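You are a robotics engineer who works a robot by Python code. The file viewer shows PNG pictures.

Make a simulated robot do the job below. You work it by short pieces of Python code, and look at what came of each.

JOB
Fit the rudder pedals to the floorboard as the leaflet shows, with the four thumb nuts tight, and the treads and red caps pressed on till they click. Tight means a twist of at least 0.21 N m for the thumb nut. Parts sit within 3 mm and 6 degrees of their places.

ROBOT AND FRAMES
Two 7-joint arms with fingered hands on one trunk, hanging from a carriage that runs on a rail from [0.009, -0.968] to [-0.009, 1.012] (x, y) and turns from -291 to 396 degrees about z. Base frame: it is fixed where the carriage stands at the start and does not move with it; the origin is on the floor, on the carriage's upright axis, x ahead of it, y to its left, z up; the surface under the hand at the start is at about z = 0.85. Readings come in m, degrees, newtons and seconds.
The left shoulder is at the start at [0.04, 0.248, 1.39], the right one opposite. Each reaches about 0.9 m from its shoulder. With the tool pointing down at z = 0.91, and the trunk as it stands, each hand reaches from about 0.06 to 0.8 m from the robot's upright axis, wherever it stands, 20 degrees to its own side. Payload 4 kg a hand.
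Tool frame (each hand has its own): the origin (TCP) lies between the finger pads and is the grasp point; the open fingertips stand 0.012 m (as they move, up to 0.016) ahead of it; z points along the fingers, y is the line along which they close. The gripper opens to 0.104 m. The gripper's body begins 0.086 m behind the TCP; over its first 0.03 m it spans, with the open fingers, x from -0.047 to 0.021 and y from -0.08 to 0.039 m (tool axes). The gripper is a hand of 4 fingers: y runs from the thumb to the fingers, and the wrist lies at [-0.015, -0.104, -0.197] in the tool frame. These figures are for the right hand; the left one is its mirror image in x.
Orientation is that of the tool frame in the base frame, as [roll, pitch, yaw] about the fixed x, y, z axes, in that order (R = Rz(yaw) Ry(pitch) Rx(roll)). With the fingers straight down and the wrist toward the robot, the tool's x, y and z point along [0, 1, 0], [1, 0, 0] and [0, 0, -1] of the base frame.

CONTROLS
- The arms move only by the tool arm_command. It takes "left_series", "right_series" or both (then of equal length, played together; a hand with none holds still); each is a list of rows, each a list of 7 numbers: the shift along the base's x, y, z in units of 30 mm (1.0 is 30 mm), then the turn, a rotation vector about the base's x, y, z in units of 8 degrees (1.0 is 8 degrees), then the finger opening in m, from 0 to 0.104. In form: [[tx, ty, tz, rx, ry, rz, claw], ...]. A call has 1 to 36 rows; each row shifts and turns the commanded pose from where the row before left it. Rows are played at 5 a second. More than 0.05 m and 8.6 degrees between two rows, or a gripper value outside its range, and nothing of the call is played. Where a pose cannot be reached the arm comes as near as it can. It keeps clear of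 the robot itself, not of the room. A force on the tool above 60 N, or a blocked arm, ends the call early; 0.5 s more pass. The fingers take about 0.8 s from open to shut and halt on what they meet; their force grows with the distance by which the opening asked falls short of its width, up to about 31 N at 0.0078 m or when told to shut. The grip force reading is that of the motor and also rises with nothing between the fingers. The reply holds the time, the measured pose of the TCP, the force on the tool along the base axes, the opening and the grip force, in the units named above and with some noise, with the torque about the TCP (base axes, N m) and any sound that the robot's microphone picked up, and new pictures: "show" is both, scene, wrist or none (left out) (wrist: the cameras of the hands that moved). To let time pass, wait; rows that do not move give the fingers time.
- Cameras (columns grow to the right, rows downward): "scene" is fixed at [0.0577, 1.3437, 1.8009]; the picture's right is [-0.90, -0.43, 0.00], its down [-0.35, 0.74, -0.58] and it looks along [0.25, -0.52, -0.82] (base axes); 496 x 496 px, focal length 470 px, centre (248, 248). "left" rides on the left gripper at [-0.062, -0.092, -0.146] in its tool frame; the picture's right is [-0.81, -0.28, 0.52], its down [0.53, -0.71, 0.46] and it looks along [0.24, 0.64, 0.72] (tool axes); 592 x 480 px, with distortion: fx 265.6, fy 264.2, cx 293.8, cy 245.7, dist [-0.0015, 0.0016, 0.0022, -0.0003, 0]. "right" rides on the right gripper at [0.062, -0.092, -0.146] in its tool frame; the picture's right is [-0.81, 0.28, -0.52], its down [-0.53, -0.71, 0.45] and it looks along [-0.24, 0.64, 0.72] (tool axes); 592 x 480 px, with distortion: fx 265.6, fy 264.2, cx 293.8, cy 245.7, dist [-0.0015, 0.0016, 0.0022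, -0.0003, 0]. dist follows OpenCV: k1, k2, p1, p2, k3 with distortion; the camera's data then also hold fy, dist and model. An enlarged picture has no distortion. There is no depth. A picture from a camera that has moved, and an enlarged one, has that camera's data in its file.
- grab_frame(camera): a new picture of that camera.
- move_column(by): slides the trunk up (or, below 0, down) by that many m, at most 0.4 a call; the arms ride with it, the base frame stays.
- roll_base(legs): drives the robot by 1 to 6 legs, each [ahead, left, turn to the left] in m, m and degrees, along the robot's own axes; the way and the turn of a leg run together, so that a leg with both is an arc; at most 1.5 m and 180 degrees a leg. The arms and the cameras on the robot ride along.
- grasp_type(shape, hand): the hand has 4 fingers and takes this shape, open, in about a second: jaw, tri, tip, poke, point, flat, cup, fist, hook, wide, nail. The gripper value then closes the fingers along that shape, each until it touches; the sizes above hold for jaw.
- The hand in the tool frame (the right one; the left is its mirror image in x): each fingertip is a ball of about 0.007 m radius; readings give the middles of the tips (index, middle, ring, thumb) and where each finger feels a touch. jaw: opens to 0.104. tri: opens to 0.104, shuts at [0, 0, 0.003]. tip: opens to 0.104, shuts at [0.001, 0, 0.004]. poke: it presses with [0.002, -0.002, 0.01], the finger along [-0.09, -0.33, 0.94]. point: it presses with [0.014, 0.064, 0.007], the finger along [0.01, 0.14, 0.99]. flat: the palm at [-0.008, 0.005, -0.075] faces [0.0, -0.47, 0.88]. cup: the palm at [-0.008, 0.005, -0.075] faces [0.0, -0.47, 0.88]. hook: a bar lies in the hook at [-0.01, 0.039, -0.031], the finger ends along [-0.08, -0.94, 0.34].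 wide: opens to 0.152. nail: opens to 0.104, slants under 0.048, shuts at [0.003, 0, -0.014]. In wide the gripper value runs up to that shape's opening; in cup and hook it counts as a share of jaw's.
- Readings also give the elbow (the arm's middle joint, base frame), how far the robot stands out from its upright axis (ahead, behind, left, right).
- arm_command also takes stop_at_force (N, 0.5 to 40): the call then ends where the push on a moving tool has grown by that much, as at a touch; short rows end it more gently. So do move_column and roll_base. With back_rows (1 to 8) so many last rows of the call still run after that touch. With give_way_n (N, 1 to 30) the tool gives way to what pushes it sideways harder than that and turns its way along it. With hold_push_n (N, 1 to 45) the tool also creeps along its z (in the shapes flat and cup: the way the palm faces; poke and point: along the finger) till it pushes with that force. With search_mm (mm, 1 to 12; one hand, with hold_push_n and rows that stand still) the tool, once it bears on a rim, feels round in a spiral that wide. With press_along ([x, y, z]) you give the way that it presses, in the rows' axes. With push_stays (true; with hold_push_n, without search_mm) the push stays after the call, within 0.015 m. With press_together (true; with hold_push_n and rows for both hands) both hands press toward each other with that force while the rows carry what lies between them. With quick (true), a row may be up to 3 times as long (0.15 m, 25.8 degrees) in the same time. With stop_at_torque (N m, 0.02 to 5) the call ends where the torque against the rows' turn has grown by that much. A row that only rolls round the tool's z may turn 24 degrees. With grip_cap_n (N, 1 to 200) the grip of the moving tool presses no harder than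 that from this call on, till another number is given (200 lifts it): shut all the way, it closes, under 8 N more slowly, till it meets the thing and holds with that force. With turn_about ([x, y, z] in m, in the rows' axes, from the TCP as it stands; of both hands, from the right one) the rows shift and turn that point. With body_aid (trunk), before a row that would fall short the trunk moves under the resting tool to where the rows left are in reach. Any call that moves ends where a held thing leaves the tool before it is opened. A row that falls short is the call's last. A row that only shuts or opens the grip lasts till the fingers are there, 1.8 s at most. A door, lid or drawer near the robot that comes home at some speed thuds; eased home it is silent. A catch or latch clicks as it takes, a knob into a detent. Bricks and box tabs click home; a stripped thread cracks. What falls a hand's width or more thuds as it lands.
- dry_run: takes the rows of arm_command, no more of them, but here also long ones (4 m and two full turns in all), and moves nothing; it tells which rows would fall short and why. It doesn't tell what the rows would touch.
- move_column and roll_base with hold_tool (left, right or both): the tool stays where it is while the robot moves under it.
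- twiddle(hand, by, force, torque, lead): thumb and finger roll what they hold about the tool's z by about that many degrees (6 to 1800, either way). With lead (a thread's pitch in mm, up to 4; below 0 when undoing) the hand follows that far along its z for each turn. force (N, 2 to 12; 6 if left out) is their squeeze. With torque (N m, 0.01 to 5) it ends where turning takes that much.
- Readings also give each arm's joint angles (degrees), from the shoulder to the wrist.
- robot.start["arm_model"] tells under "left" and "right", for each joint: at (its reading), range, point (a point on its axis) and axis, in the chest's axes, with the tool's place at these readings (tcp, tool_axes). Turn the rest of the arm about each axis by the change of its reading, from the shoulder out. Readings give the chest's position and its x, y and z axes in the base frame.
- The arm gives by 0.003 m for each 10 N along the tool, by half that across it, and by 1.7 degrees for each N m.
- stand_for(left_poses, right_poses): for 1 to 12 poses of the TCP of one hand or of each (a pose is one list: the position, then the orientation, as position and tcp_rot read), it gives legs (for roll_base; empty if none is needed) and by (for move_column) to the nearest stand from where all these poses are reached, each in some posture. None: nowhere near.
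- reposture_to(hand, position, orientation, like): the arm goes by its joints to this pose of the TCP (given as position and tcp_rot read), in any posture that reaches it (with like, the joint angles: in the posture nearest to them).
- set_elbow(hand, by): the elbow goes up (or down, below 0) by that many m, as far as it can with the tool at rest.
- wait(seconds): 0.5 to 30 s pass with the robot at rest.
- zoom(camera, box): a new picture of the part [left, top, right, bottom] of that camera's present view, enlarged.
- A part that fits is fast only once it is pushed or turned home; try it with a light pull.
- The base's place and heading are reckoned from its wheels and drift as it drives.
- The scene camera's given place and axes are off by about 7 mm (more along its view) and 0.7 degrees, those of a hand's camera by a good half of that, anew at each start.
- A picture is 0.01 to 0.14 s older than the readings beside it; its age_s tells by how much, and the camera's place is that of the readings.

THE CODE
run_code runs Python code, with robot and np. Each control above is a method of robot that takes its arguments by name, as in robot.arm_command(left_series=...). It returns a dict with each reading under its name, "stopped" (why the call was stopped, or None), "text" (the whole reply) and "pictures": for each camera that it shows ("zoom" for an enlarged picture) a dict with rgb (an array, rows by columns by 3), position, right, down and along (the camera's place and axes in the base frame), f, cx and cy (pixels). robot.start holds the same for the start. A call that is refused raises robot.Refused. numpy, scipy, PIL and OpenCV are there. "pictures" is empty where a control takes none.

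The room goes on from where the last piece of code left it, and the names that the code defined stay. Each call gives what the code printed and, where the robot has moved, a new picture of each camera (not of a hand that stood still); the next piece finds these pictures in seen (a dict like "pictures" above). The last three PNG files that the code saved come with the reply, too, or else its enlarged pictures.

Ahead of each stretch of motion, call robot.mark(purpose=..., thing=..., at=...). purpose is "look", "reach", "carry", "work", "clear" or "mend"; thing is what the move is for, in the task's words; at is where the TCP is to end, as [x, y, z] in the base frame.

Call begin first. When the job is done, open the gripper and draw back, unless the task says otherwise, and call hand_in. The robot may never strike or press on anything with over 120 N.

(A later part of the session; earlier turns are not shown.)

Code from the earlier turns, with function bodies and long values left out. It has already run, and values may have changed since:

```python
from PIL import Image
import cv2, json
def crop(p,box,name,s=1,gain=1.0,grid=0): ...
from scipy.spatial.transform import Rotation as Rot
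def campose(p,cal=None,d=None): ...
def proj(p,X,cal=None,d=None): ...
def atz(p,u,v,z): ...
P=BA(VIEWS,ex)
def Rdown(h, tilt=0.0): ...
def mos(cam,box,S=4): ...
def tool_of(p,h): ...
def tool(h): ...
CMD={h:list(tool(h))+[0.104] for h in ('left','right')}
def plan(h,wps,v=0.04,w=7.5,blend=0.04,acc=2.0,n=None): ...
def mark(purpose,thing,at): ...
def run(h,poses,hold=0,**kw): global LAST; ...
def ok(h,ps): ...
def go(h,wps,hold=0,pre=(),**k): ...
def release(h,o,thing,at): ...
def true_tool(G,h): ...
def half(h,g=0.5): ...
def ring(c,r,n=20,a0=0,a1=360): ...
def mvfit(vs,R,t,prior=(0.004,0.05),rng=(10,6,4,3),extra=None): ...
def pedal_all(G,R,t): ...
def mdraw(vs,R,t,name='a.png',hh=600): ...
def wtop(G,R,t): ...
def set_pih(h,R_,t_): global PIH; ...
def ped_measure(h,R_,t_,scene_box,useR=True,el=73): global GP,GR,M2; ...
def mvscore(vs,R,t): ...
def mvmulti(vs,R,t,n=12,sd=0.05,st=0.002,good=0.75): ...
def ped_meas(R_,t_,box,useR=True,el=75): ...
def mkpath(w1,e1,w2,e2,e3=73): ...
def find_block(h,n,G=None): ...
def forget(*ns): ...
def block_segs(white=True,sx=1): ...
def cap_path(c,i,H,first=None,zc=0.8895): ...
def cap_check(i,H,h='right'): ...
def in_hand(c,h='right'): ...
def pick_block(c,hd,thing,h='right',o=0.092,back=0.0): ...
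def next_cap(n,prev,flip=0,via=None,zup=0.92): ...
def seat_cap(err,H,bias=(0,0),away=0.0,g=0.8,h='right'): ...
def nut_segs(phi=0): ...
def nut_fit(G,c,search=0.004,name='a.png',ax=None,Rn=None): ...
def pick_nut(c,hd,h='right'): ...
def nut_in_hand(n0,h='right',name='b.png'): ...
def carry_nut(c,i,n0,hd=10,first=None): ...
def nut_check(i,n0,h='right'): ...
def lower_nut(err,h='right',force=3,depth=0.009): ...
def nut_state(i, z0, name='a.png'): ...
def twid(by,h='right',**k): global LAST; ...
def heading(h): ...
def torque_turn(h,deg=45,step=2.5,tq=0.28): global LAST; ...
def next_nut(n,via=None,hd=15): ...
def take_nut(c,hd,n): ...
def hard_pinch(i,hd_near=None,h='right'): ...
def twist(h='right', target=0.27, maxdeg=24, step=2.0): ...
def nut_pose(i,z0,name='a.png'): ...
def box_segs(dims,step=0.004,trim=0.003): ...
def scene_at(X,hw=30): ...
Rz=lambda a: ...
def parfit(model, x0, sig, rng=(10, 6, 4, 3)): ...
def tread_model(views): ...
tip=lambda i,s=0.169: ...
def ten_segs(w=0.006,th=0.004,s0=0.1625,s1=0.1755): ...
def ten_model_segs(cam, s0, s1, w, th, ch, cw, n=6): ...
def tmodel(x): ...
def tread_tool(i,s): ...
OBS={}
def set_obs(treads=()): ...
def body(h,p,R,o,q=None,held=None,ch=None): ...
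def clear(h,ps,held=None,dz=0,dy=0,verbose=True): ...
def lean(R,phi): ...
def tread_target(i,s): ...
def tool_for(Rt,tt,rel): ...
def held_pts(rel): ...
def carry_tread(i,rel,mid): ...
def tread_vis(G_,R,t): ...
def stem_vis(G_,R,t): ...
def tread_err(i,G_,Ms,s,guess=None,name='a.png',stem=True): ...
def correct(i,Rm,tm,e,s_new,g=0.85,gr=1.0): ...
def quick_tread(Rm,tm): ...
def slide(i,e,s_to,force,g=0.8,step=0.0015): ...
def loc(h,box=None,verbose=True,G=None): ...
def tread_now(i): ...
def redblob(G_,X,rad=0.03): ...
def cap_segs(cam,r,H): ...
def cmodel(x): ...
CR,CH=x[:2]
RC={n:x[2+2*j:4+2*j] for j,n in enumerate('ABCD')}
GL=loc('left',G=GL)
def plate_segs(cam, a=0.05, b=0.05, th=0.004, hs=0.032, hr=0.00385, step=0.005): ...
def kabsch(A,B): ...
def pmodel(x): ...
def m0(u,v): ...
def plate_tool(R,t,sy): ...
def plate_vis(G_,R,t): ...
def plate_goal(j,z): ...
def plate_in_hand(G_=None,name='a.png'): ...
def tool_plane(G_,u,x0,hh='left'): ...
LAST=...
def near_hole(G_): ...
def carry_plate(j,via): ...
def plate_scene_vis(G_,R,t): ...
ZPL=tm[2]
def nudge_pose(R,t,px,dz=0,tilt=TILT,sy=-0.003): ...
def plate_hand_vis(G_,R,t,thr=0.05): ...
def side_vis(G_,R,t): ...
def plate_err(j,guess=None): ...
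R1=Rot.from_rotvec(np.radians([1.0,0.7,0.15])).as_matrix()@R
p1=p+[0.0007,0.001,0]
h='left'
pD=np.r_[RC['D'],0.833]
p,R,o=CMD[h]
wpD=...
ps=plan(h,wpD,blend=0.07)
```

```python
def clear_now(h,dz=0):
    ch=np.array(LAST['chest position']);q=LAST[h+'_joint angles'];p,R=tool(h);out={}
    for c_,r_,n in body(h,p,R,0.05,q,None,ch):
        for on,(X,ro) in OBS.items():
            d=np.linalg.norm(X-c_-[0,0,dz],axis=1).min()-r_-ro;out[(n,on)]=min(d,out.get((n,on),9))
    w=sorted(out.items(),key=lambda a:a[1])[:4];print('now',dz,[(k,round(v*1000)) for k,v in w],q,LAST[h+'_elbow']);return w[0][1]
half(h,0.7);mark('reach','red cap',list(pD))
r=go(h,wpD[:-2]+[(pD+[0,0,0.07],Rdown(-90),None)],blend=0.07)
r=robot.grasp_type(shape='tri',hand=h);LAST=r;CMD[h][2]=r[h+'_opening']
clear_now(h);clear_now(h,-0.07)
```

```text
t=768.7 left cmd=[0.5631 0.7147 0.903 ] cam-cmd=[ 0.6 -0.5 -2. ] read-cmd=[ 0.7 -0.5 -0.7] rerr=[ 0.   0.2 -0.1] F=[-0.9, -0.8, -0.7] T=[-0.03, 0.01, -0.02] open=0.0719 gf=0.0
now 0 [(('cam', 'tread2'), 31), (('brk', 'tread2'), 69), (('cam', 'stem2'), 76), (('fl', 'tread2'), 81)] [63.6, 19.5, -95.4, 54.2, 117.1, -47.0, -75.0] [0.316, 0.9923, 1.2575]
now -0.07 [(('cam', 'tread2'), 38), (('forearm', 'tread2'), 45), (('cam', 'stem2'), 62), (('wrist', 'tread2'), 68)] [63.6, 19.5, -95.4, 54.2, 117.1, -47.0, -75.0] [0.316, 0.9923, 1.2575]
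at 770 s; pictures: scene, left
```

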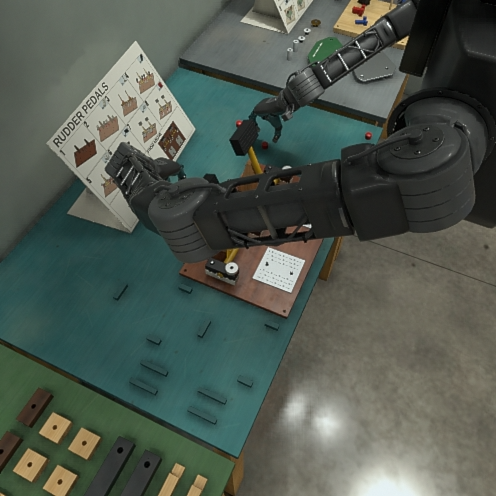

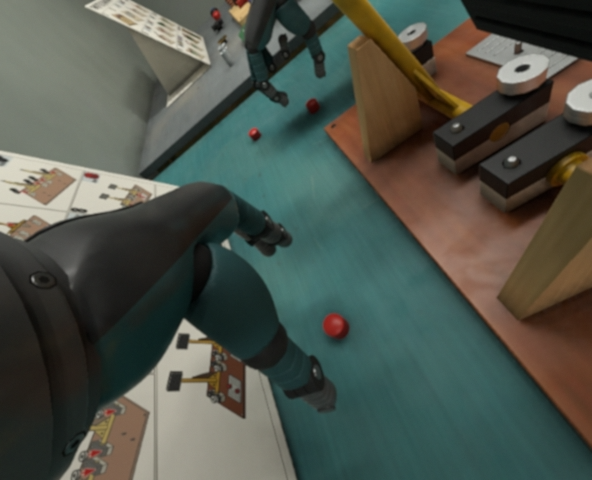

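```python
def cap_vis(G_,R,t): return cap_segs((campose(G_)[1]-t)@R,CR,CH)
def cap_on_table(h,c0,box=None):
    G_=mos(h,box or ([220,240,340,380] if h=='right' else [260,240,380,380]))
    u=redblob(G_,np.r_[c0,0.826]);c1=atz(G_,*u,0.826)[:2];cam=campose(G_)[1]
    md=lambda x:[(G_,[s+np.r_[x[:2],0.819+x[2]] for s in cap_segs(cam-np.r_[c1,0.819],CR,CH)])]
    x=parfit(md,[*c1,0],[.003,.003,.0005],rng=(14,8,5,3));print('cap',np.round(x,4),np.round((x[:2]-c0)*1000,1));return G_,x
def take_cap(h,n,hd,zt=0.8333):
    G_,x=cap_on_table(h,RC[n]);pose=tool_of(G_,h);p,R,o=CMD[h]
    dv=(pose[0]+np.array(LAST[h+'_position']))/2-p;tgt=np.r_[x[:2]-(pose[0]-np.array(LAST[h+'_position']))[:2]*0.5,zt]-dv*0.6
    mark('reach','red cap',list(tgt))
    r=go(h,[(np.r_[tgt[:2],min(p[2],0.87)-0.008],Rdown(hd),0.048),(tgt,None,0.042)],v=0.02,blend=0.01,hold=1)
    if np.linalg.norm(r[h+'_force'])>4: raise RuntimeError('touch')
    G_,x=cap_on_table(h,RC[n],[230,230,345,345] if h=='right' else [247,230,362,345]);pose=tool_of(G_,h);off=(np.r_[x[:2],0.819+x[2]]-pose[0])@pose[1];print('cap bottom in tool',np.round(off*1000,1),r[h+'_fingertips'])
    return off
def grip_cap(h,off,F=15):
    p,R,o=CMD[h];ps=[]
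    if abs(off[0])>0.0018 or abs(off[2]-0.014)>0.0015: p=p+R@[off[0]*.8,0,(off[2]-0.014)*.8];ps=[(p,R,o)]
    r=run(h,ps+[(p,R,0.0)]*2,grip_cap_n=F)
    if r[h+'_gripper_force']<F*0.7: r=run(h,[(p,R,0.0)]*2,grip_cap_n=F)
    print(r[h+'_fingertips']);G_=mos(h,[250,250,340,340]);crop(G_,[0,0,999,999],'a.png',2.2,1.5);return G_
off=take_cap('left','D',-90)
G2=grip_cap('left',off)
```

```text
inl [1.0]
cap [ 0.5637  0.7138 -0.    ] [ 0.7 -0.9]
t=771.7 left cmd=[0.5632 0.7142 0.8337] cam-cmd=[ 0.3  0.6 -2.8] read-cmd=[ 1.5 -0.1 -2. ] rerr=[ 0.   0.2 -0.1] F=[-0.1, -0.7, 1.2] T=[0.0, 0.0, 0.01] open=0.0409 gf=0.1
   > left_touch: [-, -, -, [-0.0039, -0.0318, 0.012]]
inl [0.97]
cap [ 0.5627  0.7151 -0.    ] [-0.4  0.4]
cap bottom in tool [-0.7 -0.3 11.9] [[-0.0089, 0.0278, 0.004], [0.0086, 0.0283, 0.0037], [0.0247, -0.0077, -0.0545], [0.0001, -0.0272, 0.0034]]
t=773.6 left cmd=[0.5626 0.7142 0.8354] cam-cmd=[ 0.1  1.  -2.5] read-cmd=[ 0.4  2.3 -1.8] rerr=[ 0.2  0.1 -0.1] F=[0.5, 0.4, 0.0] T=[0.0, 0.01, 0.01] open=0.0137 gf=14.6
   > left_mean force: [0.14, 0.19, 0.39]
   > left_touch: [[-0.0061, 0.0093, 0.005], [0.0074, 0.0088, 0.0026], -, [0.0, -0.0076, 0.0021]]
[[-0.0093, 0.0132, 0.004], [0.0087, 0.0131, 0.0036], [0.0246, -0.0074, -0.0582], [-0.0004, -0.0125, 0.0014]]
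at 774 s; pictures: scene, left, a.png
```

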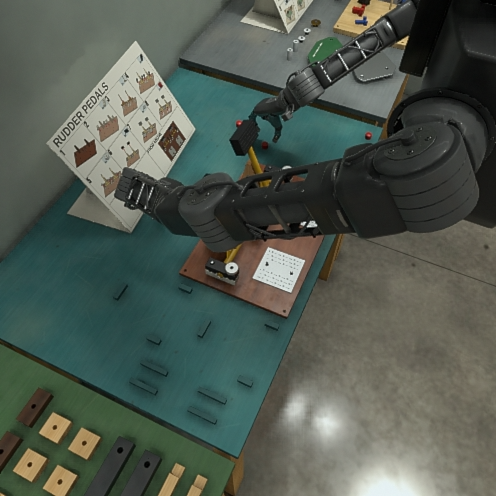

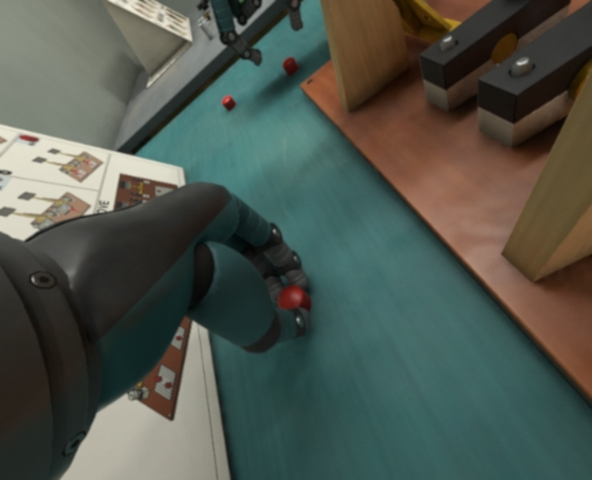

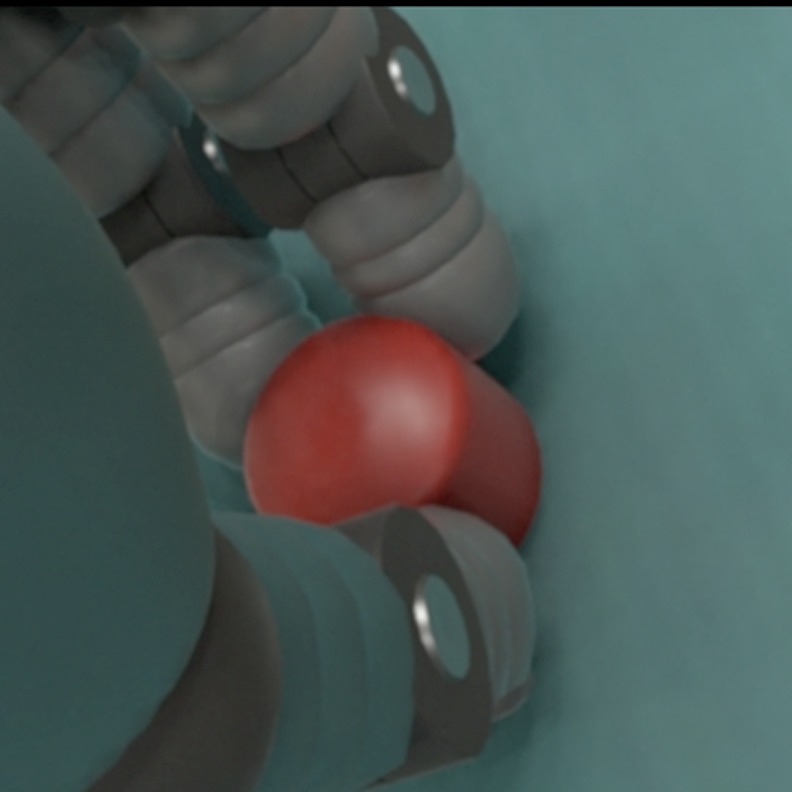

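```python
def cap_hand_vis(G_,R,t):
    cam=(campose(G_)[1]-t)@R;a=np.degrees(np.arctan2(cam[1],cam[0]));S=cap_segs(cam,CR,CH)
    if G_['cam']=='scene': return S
    s=1 if G_['cam']=='left' else -1   # free side in the picture
    sil=[q for q in S[2:] if np.cross(cam,q[0])[2]*s>0]
    return [ring([0,0,CH],CR,22,a+s*60,a+s*290)]+sil+[ring([0,0,0],CR,6,a+s*35,a+s*85)]
def cap_in_hand(h,c0,G_=None,name='b.png'):
    G_=G_ or mos(h,[250,250,340,340]);g=dict(G_);g['d']=np.zeros(6);pose=tool_of(g,h)
    Rm,tm=mvfit([(g,cap_hand_vis)],pose[1]@np.diag([1,-1,-1.]),pose[0]+pose[1]@c0,prior=(0.0012,0.06),rng=(12,8,5,3,3),extra=lambda R,t:[((t+R[:,2]*0.01-pose[0])@pose[1])[1]/0.001-0.5])
    b=(tm-pose[0])@pose[1];ax=-Rm[:,2]@pose[1];print('cap bottom in tool',np.round(b*1000,1),'axis',np.round(ax,3))
    if name: mdraw([(g,cap_hand_vis)],Rm,tm,name,500)
    return b,ax
cb,ax=cap_in_hand('left',np.array([0,0.0005,0.0135]),G2)
def cap_hover(q,Rt,cb,gap=0.006): return P[q]+[0,0,gap]-Rt@cb
Rt=Rdown(-35);ph=cap_hover('q4',Rt,cb);half(h,0.5);p=CMD[h][0]
wp=[(p+[0,0,0.05],None,None),([0.565,0.86,0.93],Rdown(-85),None),([0.42,0.95,0.935],Rdown(-58),None),([0.25,0.87,0.905],Rt,None),(ph+[0,0,0.025],Rt,None),(ph,Rt,None)]
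ps=plan(h,wp,blend=0.07,acc=3);d=clear(h,ps)
if d>0.012 and ok(h,ps):
    mark('carry','red cap',list(ph-[0,0,0.016]));r=run(h,ps,hold=1);print(r['left_joint angles'])
    G3=loc(h);cb,ax=cap_in_hand(h,cb,name='a.png');pose=true_tool(G3,h);err=pose[0]+pose[1]@cb-P['q4'];print('err',np.round(err*1000,1))
```

```text
mvfit inl [0.97]
cap bottom in tool [ 0.8  0.9 12.4] axis [ 0.031 -0.008  0.999]
20 rows; joint margin 12 [('cam', 'tread2', 27, 1), ('forearm', 'tread2', 32, 0), ('finger', 'nuts', 47, 13), ('cam', 'stem2', 61, 0), ('thumb', 'nuts', 61, 13), ('wrist', 'tread2', 67, 0)] [ -4.  51. -69. 126. -16. -49.  52.]
t=778.1 left cmd=[0.2119 0.7585 0.8629] cam-cmd=[-0.6 -0.3 -0.3] read-cmd=[-0.9  0.4  0.8] rerr=[-0.2  0.2 -0.1] F=[0.4, -0.8, -0.6] T=[0.01, 0.0, -0.01] open=0.0126 gf=15.3
   > left_touch: [[-0.0056, 0.009, 0.0035], [0.0059, 0.0088, 0.0036], -, [-0.0003, -0.0092, 0.0015]]
[15.8, 53.6, -89.2, 125.4, -17.9, -51.8, 66.0]
locate [-0.  -0.4  0.4  1.2  0.8 -3.3] {'q2': (0.3, 0.73), 'c3': (0.3, 0.0), 'T2': (1.5, 0.0)}
mvfit inl [0.72]
cap bottom in tool [ 0.7  0.5 12.9] axis [0.037 0.004 0.999]
err [-1.2 -0.7  5.5]
at 778 s; pictures: scene, left, b.png, a.png
```

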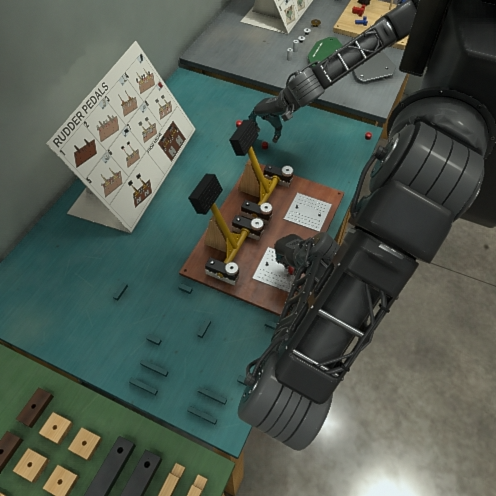

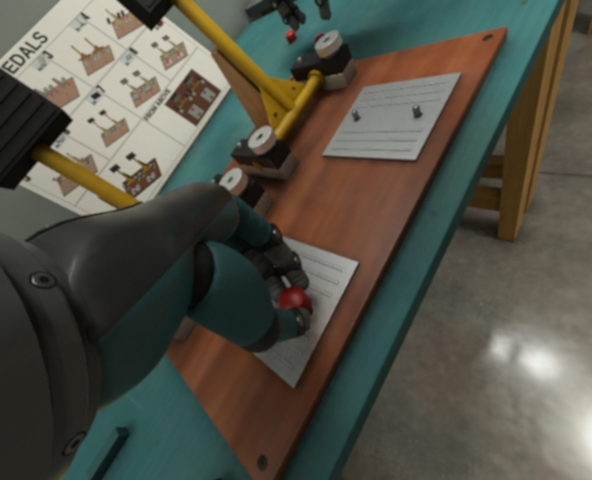

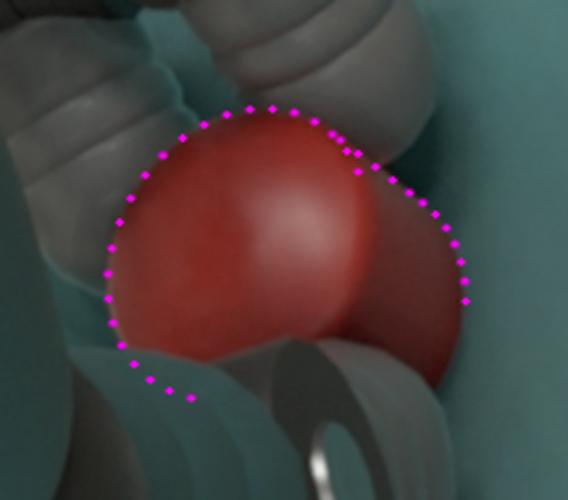

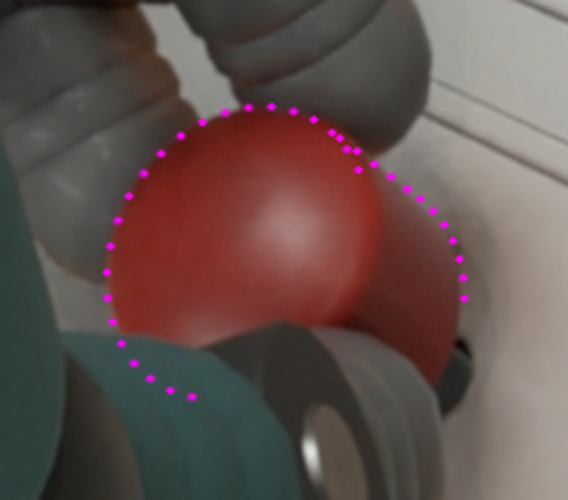

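```python
def lower_cap(h,err,force=4,g=0.8,depth=0.0105):
    p,R,o=CMD[h];q=p[:2]-err[:2]*g;z0=p[2]-err[2]
    r=run(h,[(np.r_[q,z],R,o) for z in np.arange(p[2]-0.001,z0-depth,-0.0013)],stop_at_force=force);print('below pin top (cmd)',round((z0-CMD[h][0][2])*1000,1));return r
def cap_state(h,q,cb,name='a.png'):
    G_=loc(h,verbose=False);b,ax=cap_in_hand(h,cb,name=None);pose=true_tool(G_,h);X=pose[0]+pose[1]@b;print('cap bottom - pin top',np.round((X-P[q])*1000,1),'above plate',round((X[2]-ZPL)*1000,1))
    Ms=scene_at(P[q],16);A=cv2.resize(Ms['rgb'],(600,600),interpolation=cv2.INTER_CUBIC);uv=proj(G_,X);B_2=cv2.resize(cv2.getRectSubPix(G_['rgb'],(300,300),tuple(map(float,uv))),(600,600),interpolation=cv2.INTER_CUBIC)
    Image.fromarray((255*(np.hstack([A,B_2])/255.)**.8).astype(np.uint8)).save(name);return b,X-P[q]
mark('work','red cap',list(ph-[0,0,0.016]))
r=lower_cap(h,err);cb,err=cap_state(h,'q4',cb)
```

```text
t=781.4 left cmd=[0.2128 0.7591 0.8503] cam-cmd=[-0.9 -0.5 -0. ] read-cmd=[-0.2 -0.7  0. ] rerr=[-0.1  0.2 -0. ] F=[-0.4, -0.3, 2.1] T=[0.0, 0.0, 0.03] open=0.0106 gf=15.1
   > left_touch: [[-0.0054, 0.0089, 0.0037], [0.0061, 0.009, 0.0024], -, [-0.0006, -0.0087, 0.0033]]
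   > stopped in row 12 (left hand): the force on the tool changed by as much as was asked; the commanded pose now lies on the row's line, as far along as the tool got
below pin top (cmd) 7.1
mvfit inl [0.91]
cap bottom in tool [ 0.5  0.5 13.1] axis [0.044 0.004 0.999]
cap bottom - pin top [ 0.  -0.1 -7.3] above plate 2.5
at 781 s; pictures: scene, left, a.png
```

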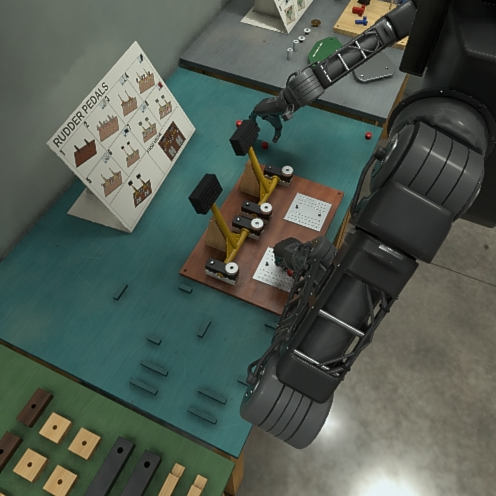

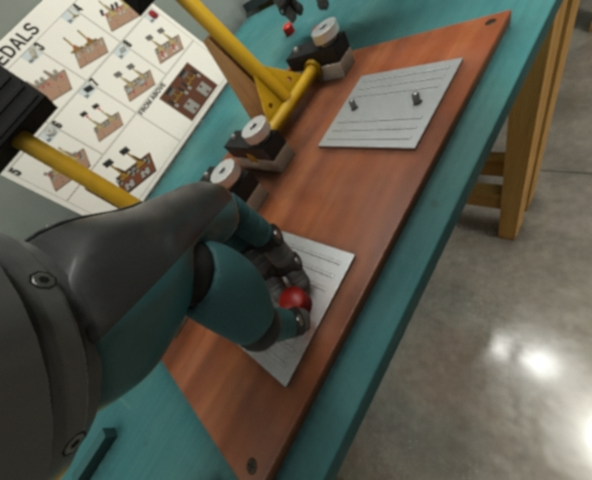

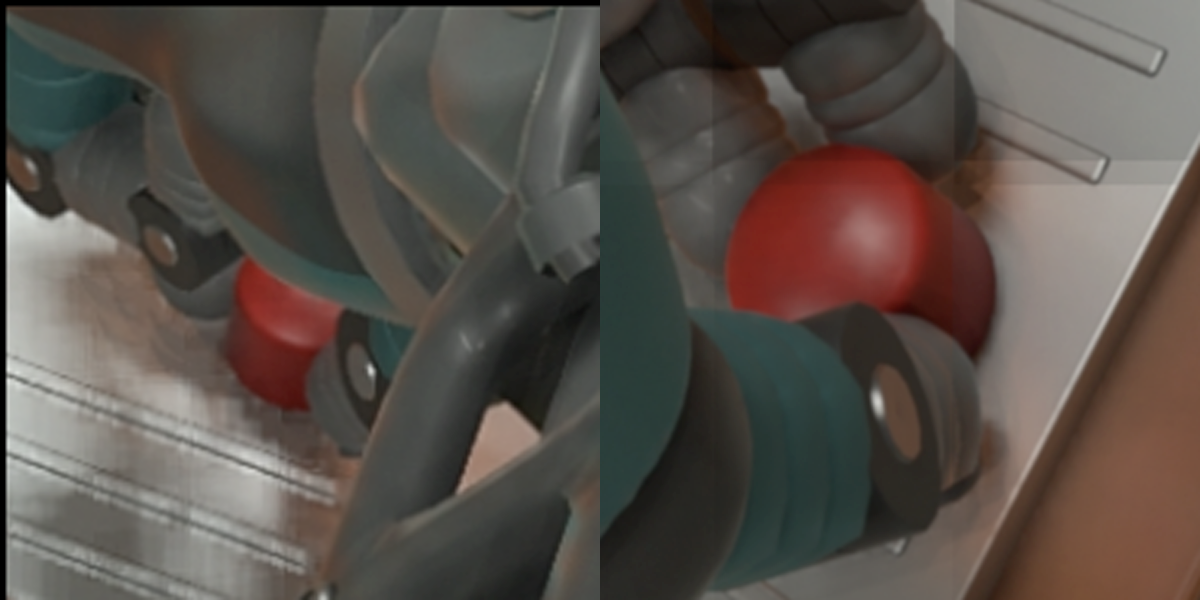

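```python
def press_cap(h,force=16,F=18,depth=0.0101):
    p,R,o=CMD[h];r=run(h,[(p-[0,0,d],R,o) for d in np.arange(0.001,depth,0.001)],stop_at_force=force,grip_cap_n=F);print(r[h+'_fingertips']);return r
r=press_cap(h);cb,err=cap_state(h,'q4',cb)
```

```text
t=784.1 left cmd=[0.2128 0.7591 0.8479] cam-cmd=[-1.8 -1.  -0. ] read-cmd=[-0.9 -0.3 -0.5] rerr=[-0.1  0.1 -0.1] F=[-2.3, 2.1, 2.7] T=[-0.04, -0.01, -0.02] open=0.0119 gf=18.2
   > left_touch: [[-0.0039, 0.0081, 0.0031], [0.0076, 0.0076, 0.0023], -, [-0.0002, -0.0098, 0.0023]]
   > heard: snap
   > stopped in row 10 (left hand): the force on the tool changed by as much as was asked; the commanded pose now lies on the row's line, as far along as the tool got
[[-0.0098, 0.0108, 0.0044], [0.01, 0.0123, 0.0034], [0.0247, -0.0037, -0.0662], [0.0, -0.0132, 0.0013]]
mvfit inl [0.91]
cap bottom in tool [ 0.8  0.9 12.4] axis [0.005 0.011 1.   ]
cap bottom - pin top [-0.  -0.1 -9. ] above plate 0.8
at 784 s; pictures: scene, a.png
```

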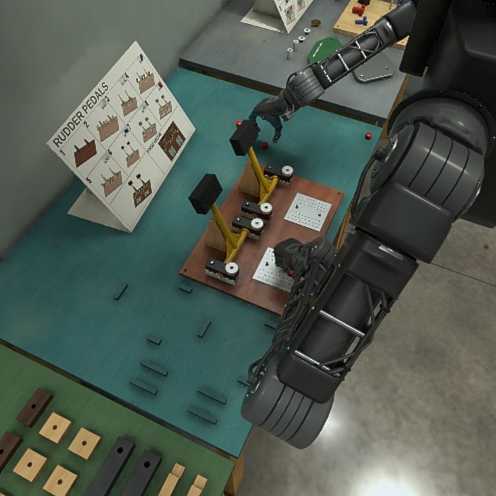

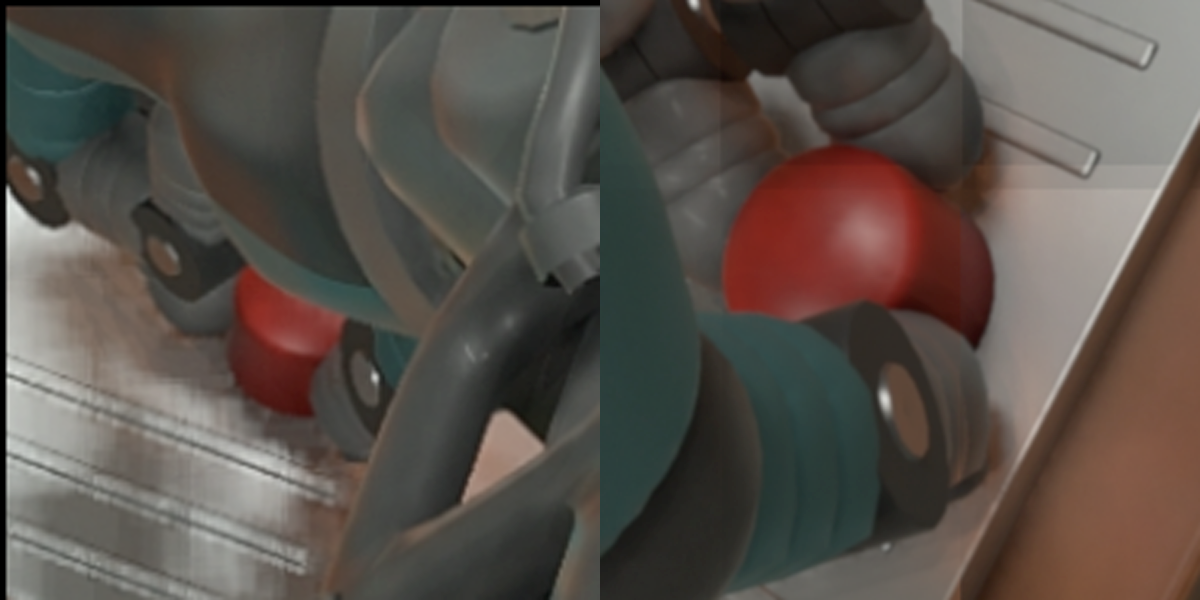

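```python
def pull_cap(h,ds=(0.0015,0.003,0.004)):
    p,R,o=CMD[h];r=run(h,[(p+[0,0,d],R,o) for d in ds],hold=2);return r
r=pull_cap(h);cb,err=cap_state(h,'q4',cb)
```

```text
t=785.3 left cmd=[0.2128 0.7591 0.8519] cam-cmd=[-2.2 -0.9 -2.5] read-cmd=[-0.3 -0.1 -2.8] rerr=[-0.1  0.2 -0.2] F=[-1.2, 0.5, -7.5] T=[-0.02, 0.02, -0.01] open=0.011 gf=17.8
   > left_mean force: [-1.57, 0.29, -7.04]
   > left_touch: [[-0.0064, 0.0089, 0.0028], [0.0069, 0.0089, 0.0021], -, [0.0005, -0.009, 0.0022]]
mvfit inl [0.88]
cap bottom in tool [ 0.3  0.7 12.7] axis [0.013 0.018 1.   ]
cap bottom - pin top [-0.7 -0.  -8. ] above plate 1.8
at 785 s; pictures: scene, a.png
```

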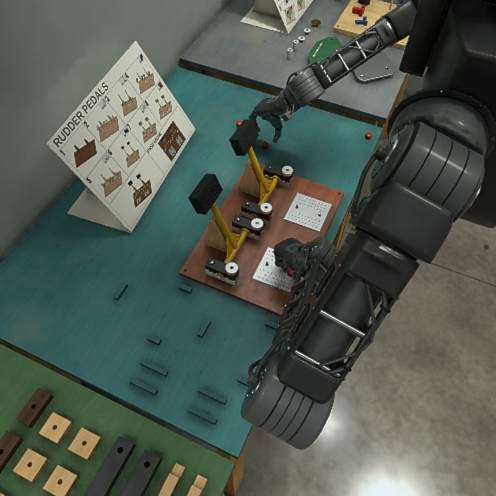

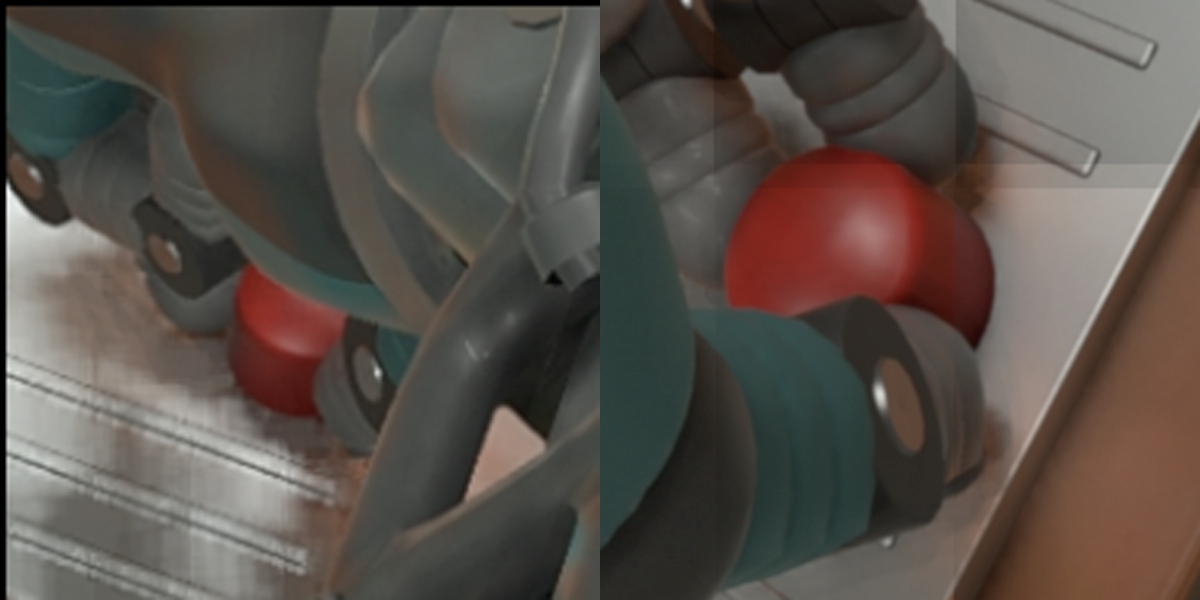

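```python
h='left';p=CMD[h][0].copy();park=[0.30,1.08,1.02]
release(h,0.045,'red cap',park);half(h,0.7);forget('q4')
r=go(h,[([p[0],p[1],0.895],None,None),([0.24,0.90,0.96],Rdown(-22),0.07),(park,Rdown(-10),0.09)],blend=0.06);print(r['left_joint angles'])
h='right';off=take_cap(h,'B',-10);G2=grip_cap(h,off);cb,ax=cap_in_hand(h,np.array([0,0.0005,0.0135]),G2)
```

```text
t=787.4 left cmd=[0.2128 0.7591 0.8519] cam-cmd=[-1.6 -1.  -3.3] read-cmd=[-0.5 -0.9 -3.3] rerr=[-0.1  0.1 -0.2] F=[-0.4, 0.3, -0.1] T=[0.01, -0.02, 0.01] open=0.0453 gf=0.1
   > left_mean force: [-0.56, -0.14, -0.87]
t=790.2 left cmd=[0.3  1.08 1.02] cam-cmd=[1.4 0.8 2.4] read-cmd=[1.1 0.5 1.7] rerr=[ 0.  -0.4  0.1] F=[0.4, -0.3, -0.7] T=[0.01, -0.04, 0.0] open=0.0887 gf=0.1
[23.2, 111.4, -74.5, 134.3, 0.3, -17.5, 87.2]
inl [0.9]
cap [0.457  0.3712 0.0001] [1.1 0.7]
t=791.3 right cmd=[0.4563 0.3713 0.8327] cam-cmd=[ 0.8 -1.2  0.6] read-cmd=[ 1.9 -0.8  0. ] rerr=[-0.1  0.2  0.3] F=[-0.2, 0.8, -0.1] T=[-0.01, 0.02, -0.03] open=0.0428 gf=0.1
inl [0.78]
cap [0.4557 0.3707 0.0002] [-0.2  0.2]
cap bottom in tool [ 0.4 -1.5 14.1] [[0.0085, 0.0277, 0.0039], [-0.0089, 0.0286, 0.0025], [-0.0251, -0.0065, -0.0554], [0.0, -0.0279, 0.0028]]
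t=793.2 right cmd=[0.4563 0.3713 0.8327] cam-cmd=[ 0.9 -1.1  1. ] read-cmd=[ 2.  -0.8  0.5] rerr=[-0.1  0.2  0.3] F=[0.9, 0.2, 0.7] T=[0.0, -0.04, -0.05] open=0.0135 gf=11.2
   > right_mean force: [0.17, 0.02, 0.03]
   > right_touch: [[0.0054, 0.0059, 0.0031], [-0.0057, 0.0054, 0.0034], -, [-0.001, -0.0113, 0.0032]]
[[0.0084, 0.0112, 0.0042], [-0.0092, 0.0102, 0.0046], [-0.0253, -0.0072, -0.0565], [-0.0002, -0.0165, 0.0028]]
mvfit inl [0.88]
cap bottom in tool [ 0.1 -0.4 15. ] axis [0.006 0.017 1.   ]
at 793 s; pictures: scene, right, left, a.png, b.png
```

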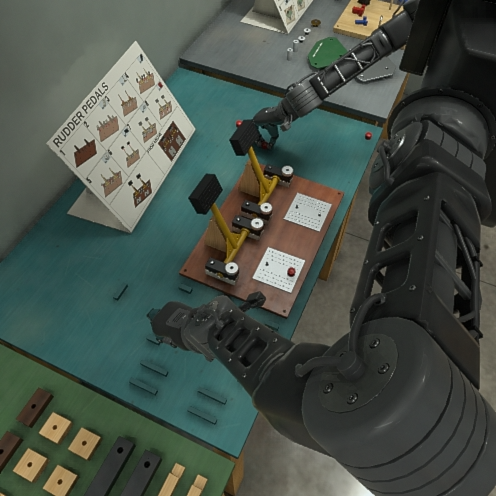

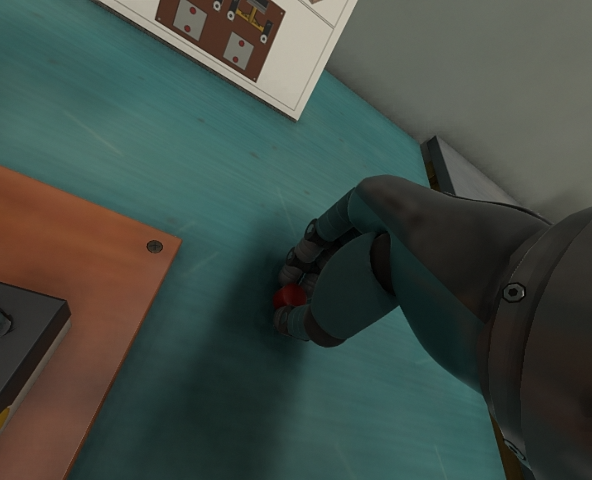

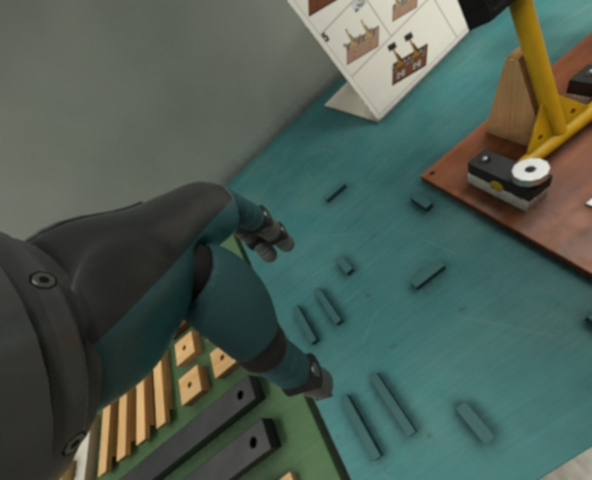

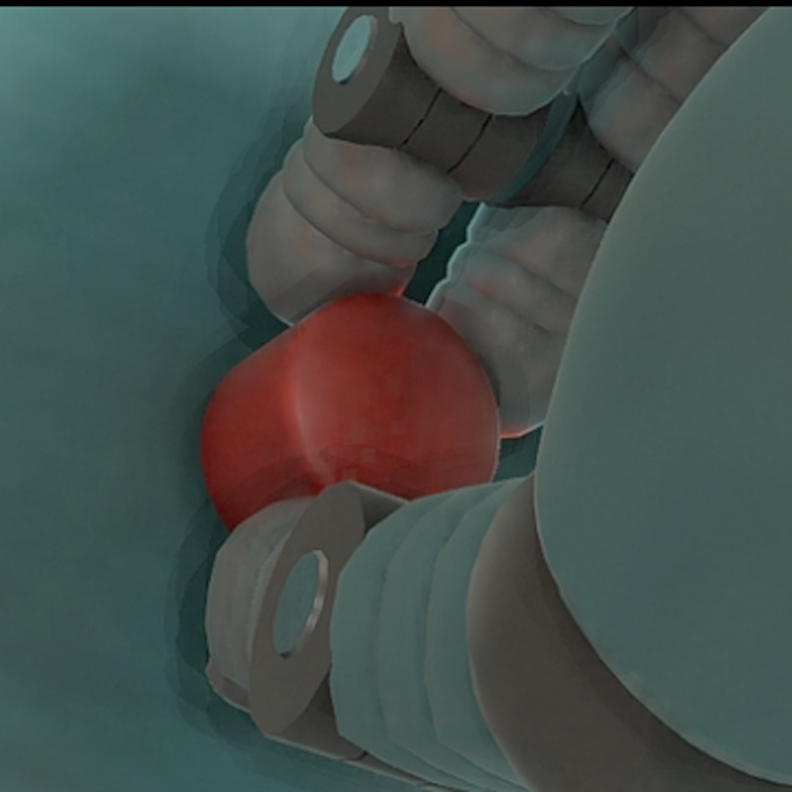

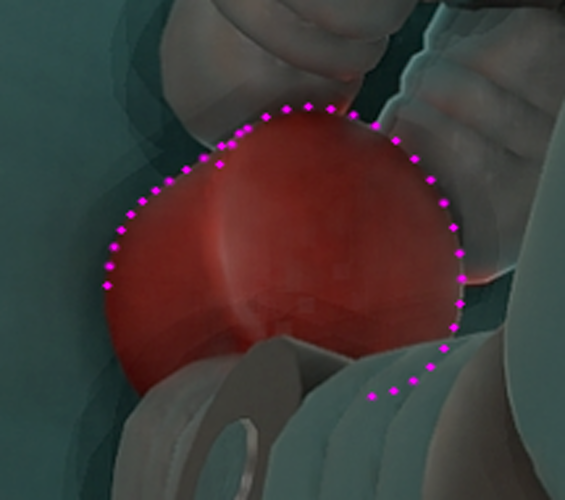

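```python
def touch_y(h):
    T=LAST[h+'_touch'];ys=[np.mean([q[1]-np.sqrt(max(CR**2-q[0]**2,0)) for q in T[:2] if q])]+([T[3][1]+CR] if T[3] else []);return float(np.mean(ys))
def cap_in_hand(h,c0,G_=None,name='b.png'):
    G_=G_ or mos(h,[250,250,340,340]);g=dict(G_);g['d']=np.zeros(6);pose=tool_of(g,h);y0=touch_y(h);c0=np.array([c0[0],y0,c0[2]])
    Rm,tm=mvfit([(g,cap_hand_vis)],pose[1]@np.diag([1,-1,-1.]),pose[0]+pose[1]@c0,prior=(0.0015,0.06),rng=(12,8,5,3,3),extra=lambda R,t:[(((t+R[:,2]*0.01-pose[0])@pose[1])[1]-y0)/0.0004])
    b=(tm-pose[0])@pose[1];ax=-Rm[:,2]@pose[1];print('touch y',round(y0*1000,1),'cap bottom in tool',np.round(b*1000,1),'axis',np.round(ax,3))
    if name: mdraw([(g,cap_hand_vis)],Rm,tm,name,500)
    return b,ax
def cap_err(h,q,cb):
    G_=loc(h);cb,ax=cap_in_hand(h,cb,name=None);pose=true_tool(G_,h);X=pose[0]+pose[1]@cb;print('err hand',np.round((X-P[q])*1000,1))
    Ms=scene_at(X,14);vs=[(G_,cap_hand_vis),(Ms,cap_hand_vis)]
    Rm,tm=mvfit(vs,np.eye(3),X,prior=(0.001,0.04),rng=(8,5,3,3));print('err both',np.round((tm-P[q])*1000,1),np.round(Rm[:,2],3));mdraw(vs,Rm,tm,'a.png',500)
    return cb,(X+tm)/2-P[q]
def carry_cap(q,hd,cb,via):
    Rt=Rdown(hd);ph=cap_hover(q,Rt,cb);half(h,0.5);p=CMD[h][0]
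    wp=[([p[0],p[1],0.88],None,None)]+via(Rt)+[(ph+[0,0,0.025],Rt,None),(ph,Rt,None)]
    ps=plan(h,wp,blend=0.05,acc=3);d=clear(h,ps);assert d>0.01 and ok(h,ps)
    mark('carry','red cap',list(ph-[0,0,0.016]));r=run(h,ps,hold=1);print(r[h+'_joint angles']);return ph
cb,ax=cap_in_hand(h,np.array([0,0,0.0135]),G2,None)
ph=carry_cap('q3',30,cb,lambda Rt:[([0.33,0.40,0.90],Rdown(0),None),([0.262,0.48,0.90],Rdown(10),None),([0.262,0.69,0.898],Rt,None)])
cb,err=cap_err(h,'q3',cb)
```

```text
mvfit inl [0.94]
touch y -2.0 cap bottom in tool [ 0.8 -1.8 13.1] axis [-0.005  0.015  1.   ]
18 rows; joint margin 13 [('finger', 'nuts', 33, 7), ('knuck', 'stem2', 46, 17), ('thumb', 'nuts', 48, 6), ('knuck', 'nuts', 49, 17), ('finger', 'stem2', 56, 17), ('knuck', 'post2', 58, 17)] [  6.  14. -71. 103. -16. -64.  47.]
t=797.2 right cmd=[0.279  0.7594 0.8639] cam-cmd=[-0.6 -0.3 -0.5] read-cmd=[-0.9 -1.4 -0.4] rerr=[-0.   0.3  0.1] F=[-0.3, -0.4, -0.4] T=[0.01, -0.03, 0.02] open=0.0124 gf=11.1
   > right_touch: [[0.0062, 0.0055, 0.0024], [-0.006, 0.0071, 0.0034], -, [-0.0019, -0.0108, 0.0019]]
[20.7, 17.5, -85.4, 103.1, -9.7, -67.4, 61.5]
locate [-0.4  0.1 -0.2  0.1  0.5 -0.2] {'c3': (0.1, 0.0), 'T4': (0.1, 0.0)}
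mvfit inl [0.88]
touch y -1.2 cap bottom in tool [ 0.5 -1.  12.8] axis [-0.003  0.013  1.   ]
err hand [-0.4 -0.   5.6]
mvfit inl [0.91, 0.88]
err both [ 0.  -0.1  5.1] [0.004 0.001 1.   ]
at 797 s; pictures: scene, right, a.png
```

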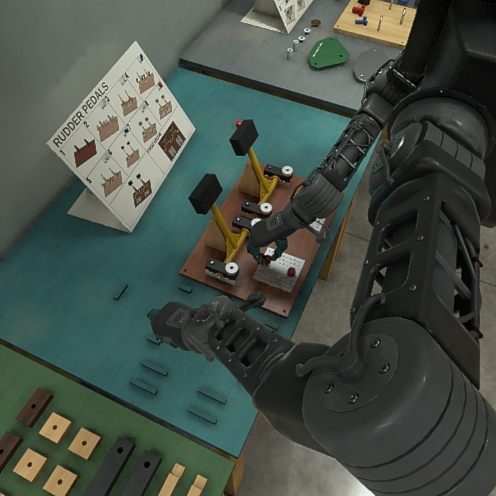

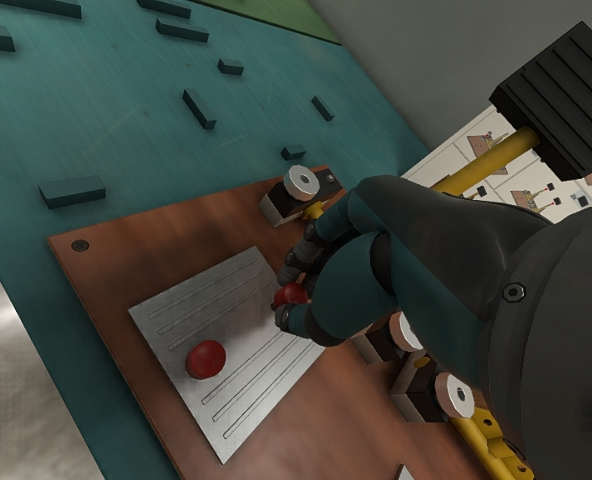

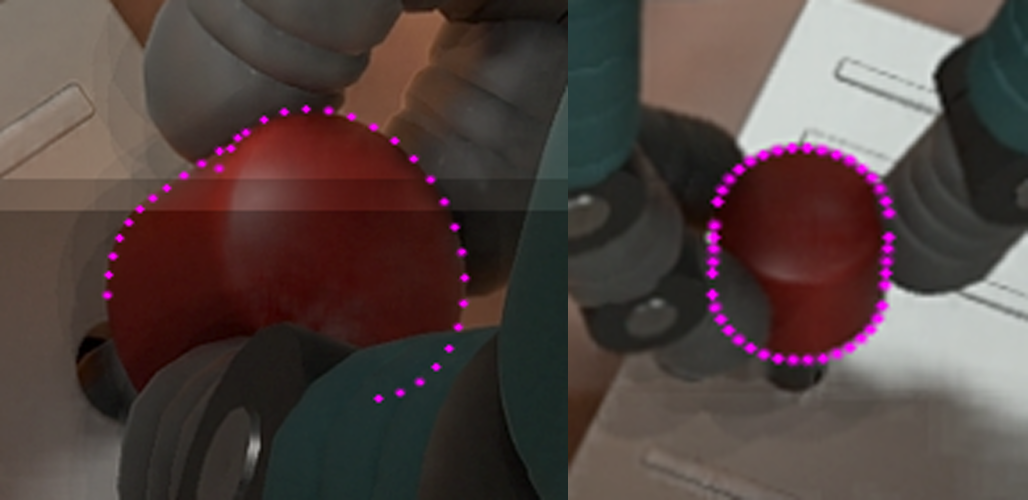

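```python
def seat_cap(q,cb,err):
    mark('work','red cap',list(CMD[h][0]-[0,0,0.016]))
    r=lower_cap(h,err);cb,e=cap_state(h,q,cb)
    if e[2]>-0.005: print('NOT ON THE PIN');return cb,False
    snapped='snap' in r['text']
    if not snapped:
        r=press_cap(h);snapped='snap' in r['text'];cb,e=cap_state(h,q,cb,'b.png')
    return cb,snapped
cb,snapped=seat_cap('q3',cb,err);print(snapped)
```

```text
t=800.1 right cmd=[0.2792 0.7594 0.8486] cam-cmd=[-0.3  0.7  1.8] read-cmd=[-0.4 -0.2  1.4] rerr=[0.  0.2 0.2] F=[-1.6, 0.0, 0.7] T=[-0.03, 0.02, 0.01] open=0.0124 gf=14.9
   > right_touch: [[0.006, 0.0057, 0.0013], [-0.0061, 0.0055, 0.0031], -, [-0.0008, -0.0114, 0.0023]]
below pin top (cmd) 10.0
mvfit inl [0.94]
touch y -1.9 cap bottom in tool [ 0.5 -1.7 12.5] axis [0.007 0.017 1.   ]
cap bottom - pin top [ 0.2  0.6 -8.1] above plate 2.0
t=802.6 right cmd=[0.2792 0.7594 0.8486] cam-cmd=[-0.   1.1  0.2] read-cmd=[-0.5  1.  -0.3] rerr=[0.2 0.1 0.2] F=[-2.1, 0.0, 3.2] T=[-0.03, -0.01, -0.03] open=0.0118 gf=18.1
   > right_touch: [[0.0061, 0.0059, 0.0017], [-0.0066, 0.0074, 0.0034], -, [-0.0005, -0.0108, 0.0023]]
   > stopped in row 10 (right hand): the force on the tool changed by as much as was asked; the commanded pose now lies on the row's line, as far along as the tool got
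[[0.0083, 0.0093, 0.0032], [-0.0092, 0.0095, 0.0037], [-0.0253, -0.0041, -0.0665], [0.0004, -0.015, 0.0025]]
mvfit inl [0.88]
touch y -0.9 cap bottom in tool [-0.2 -0.9 12.5] axis [0.005 0.007 1.   ]
cap bottom - pin top [ 1.1  0.5 -9.4] above plate 0.7
False
at 803 s; pictures: scene, right, a.png, b.png
```

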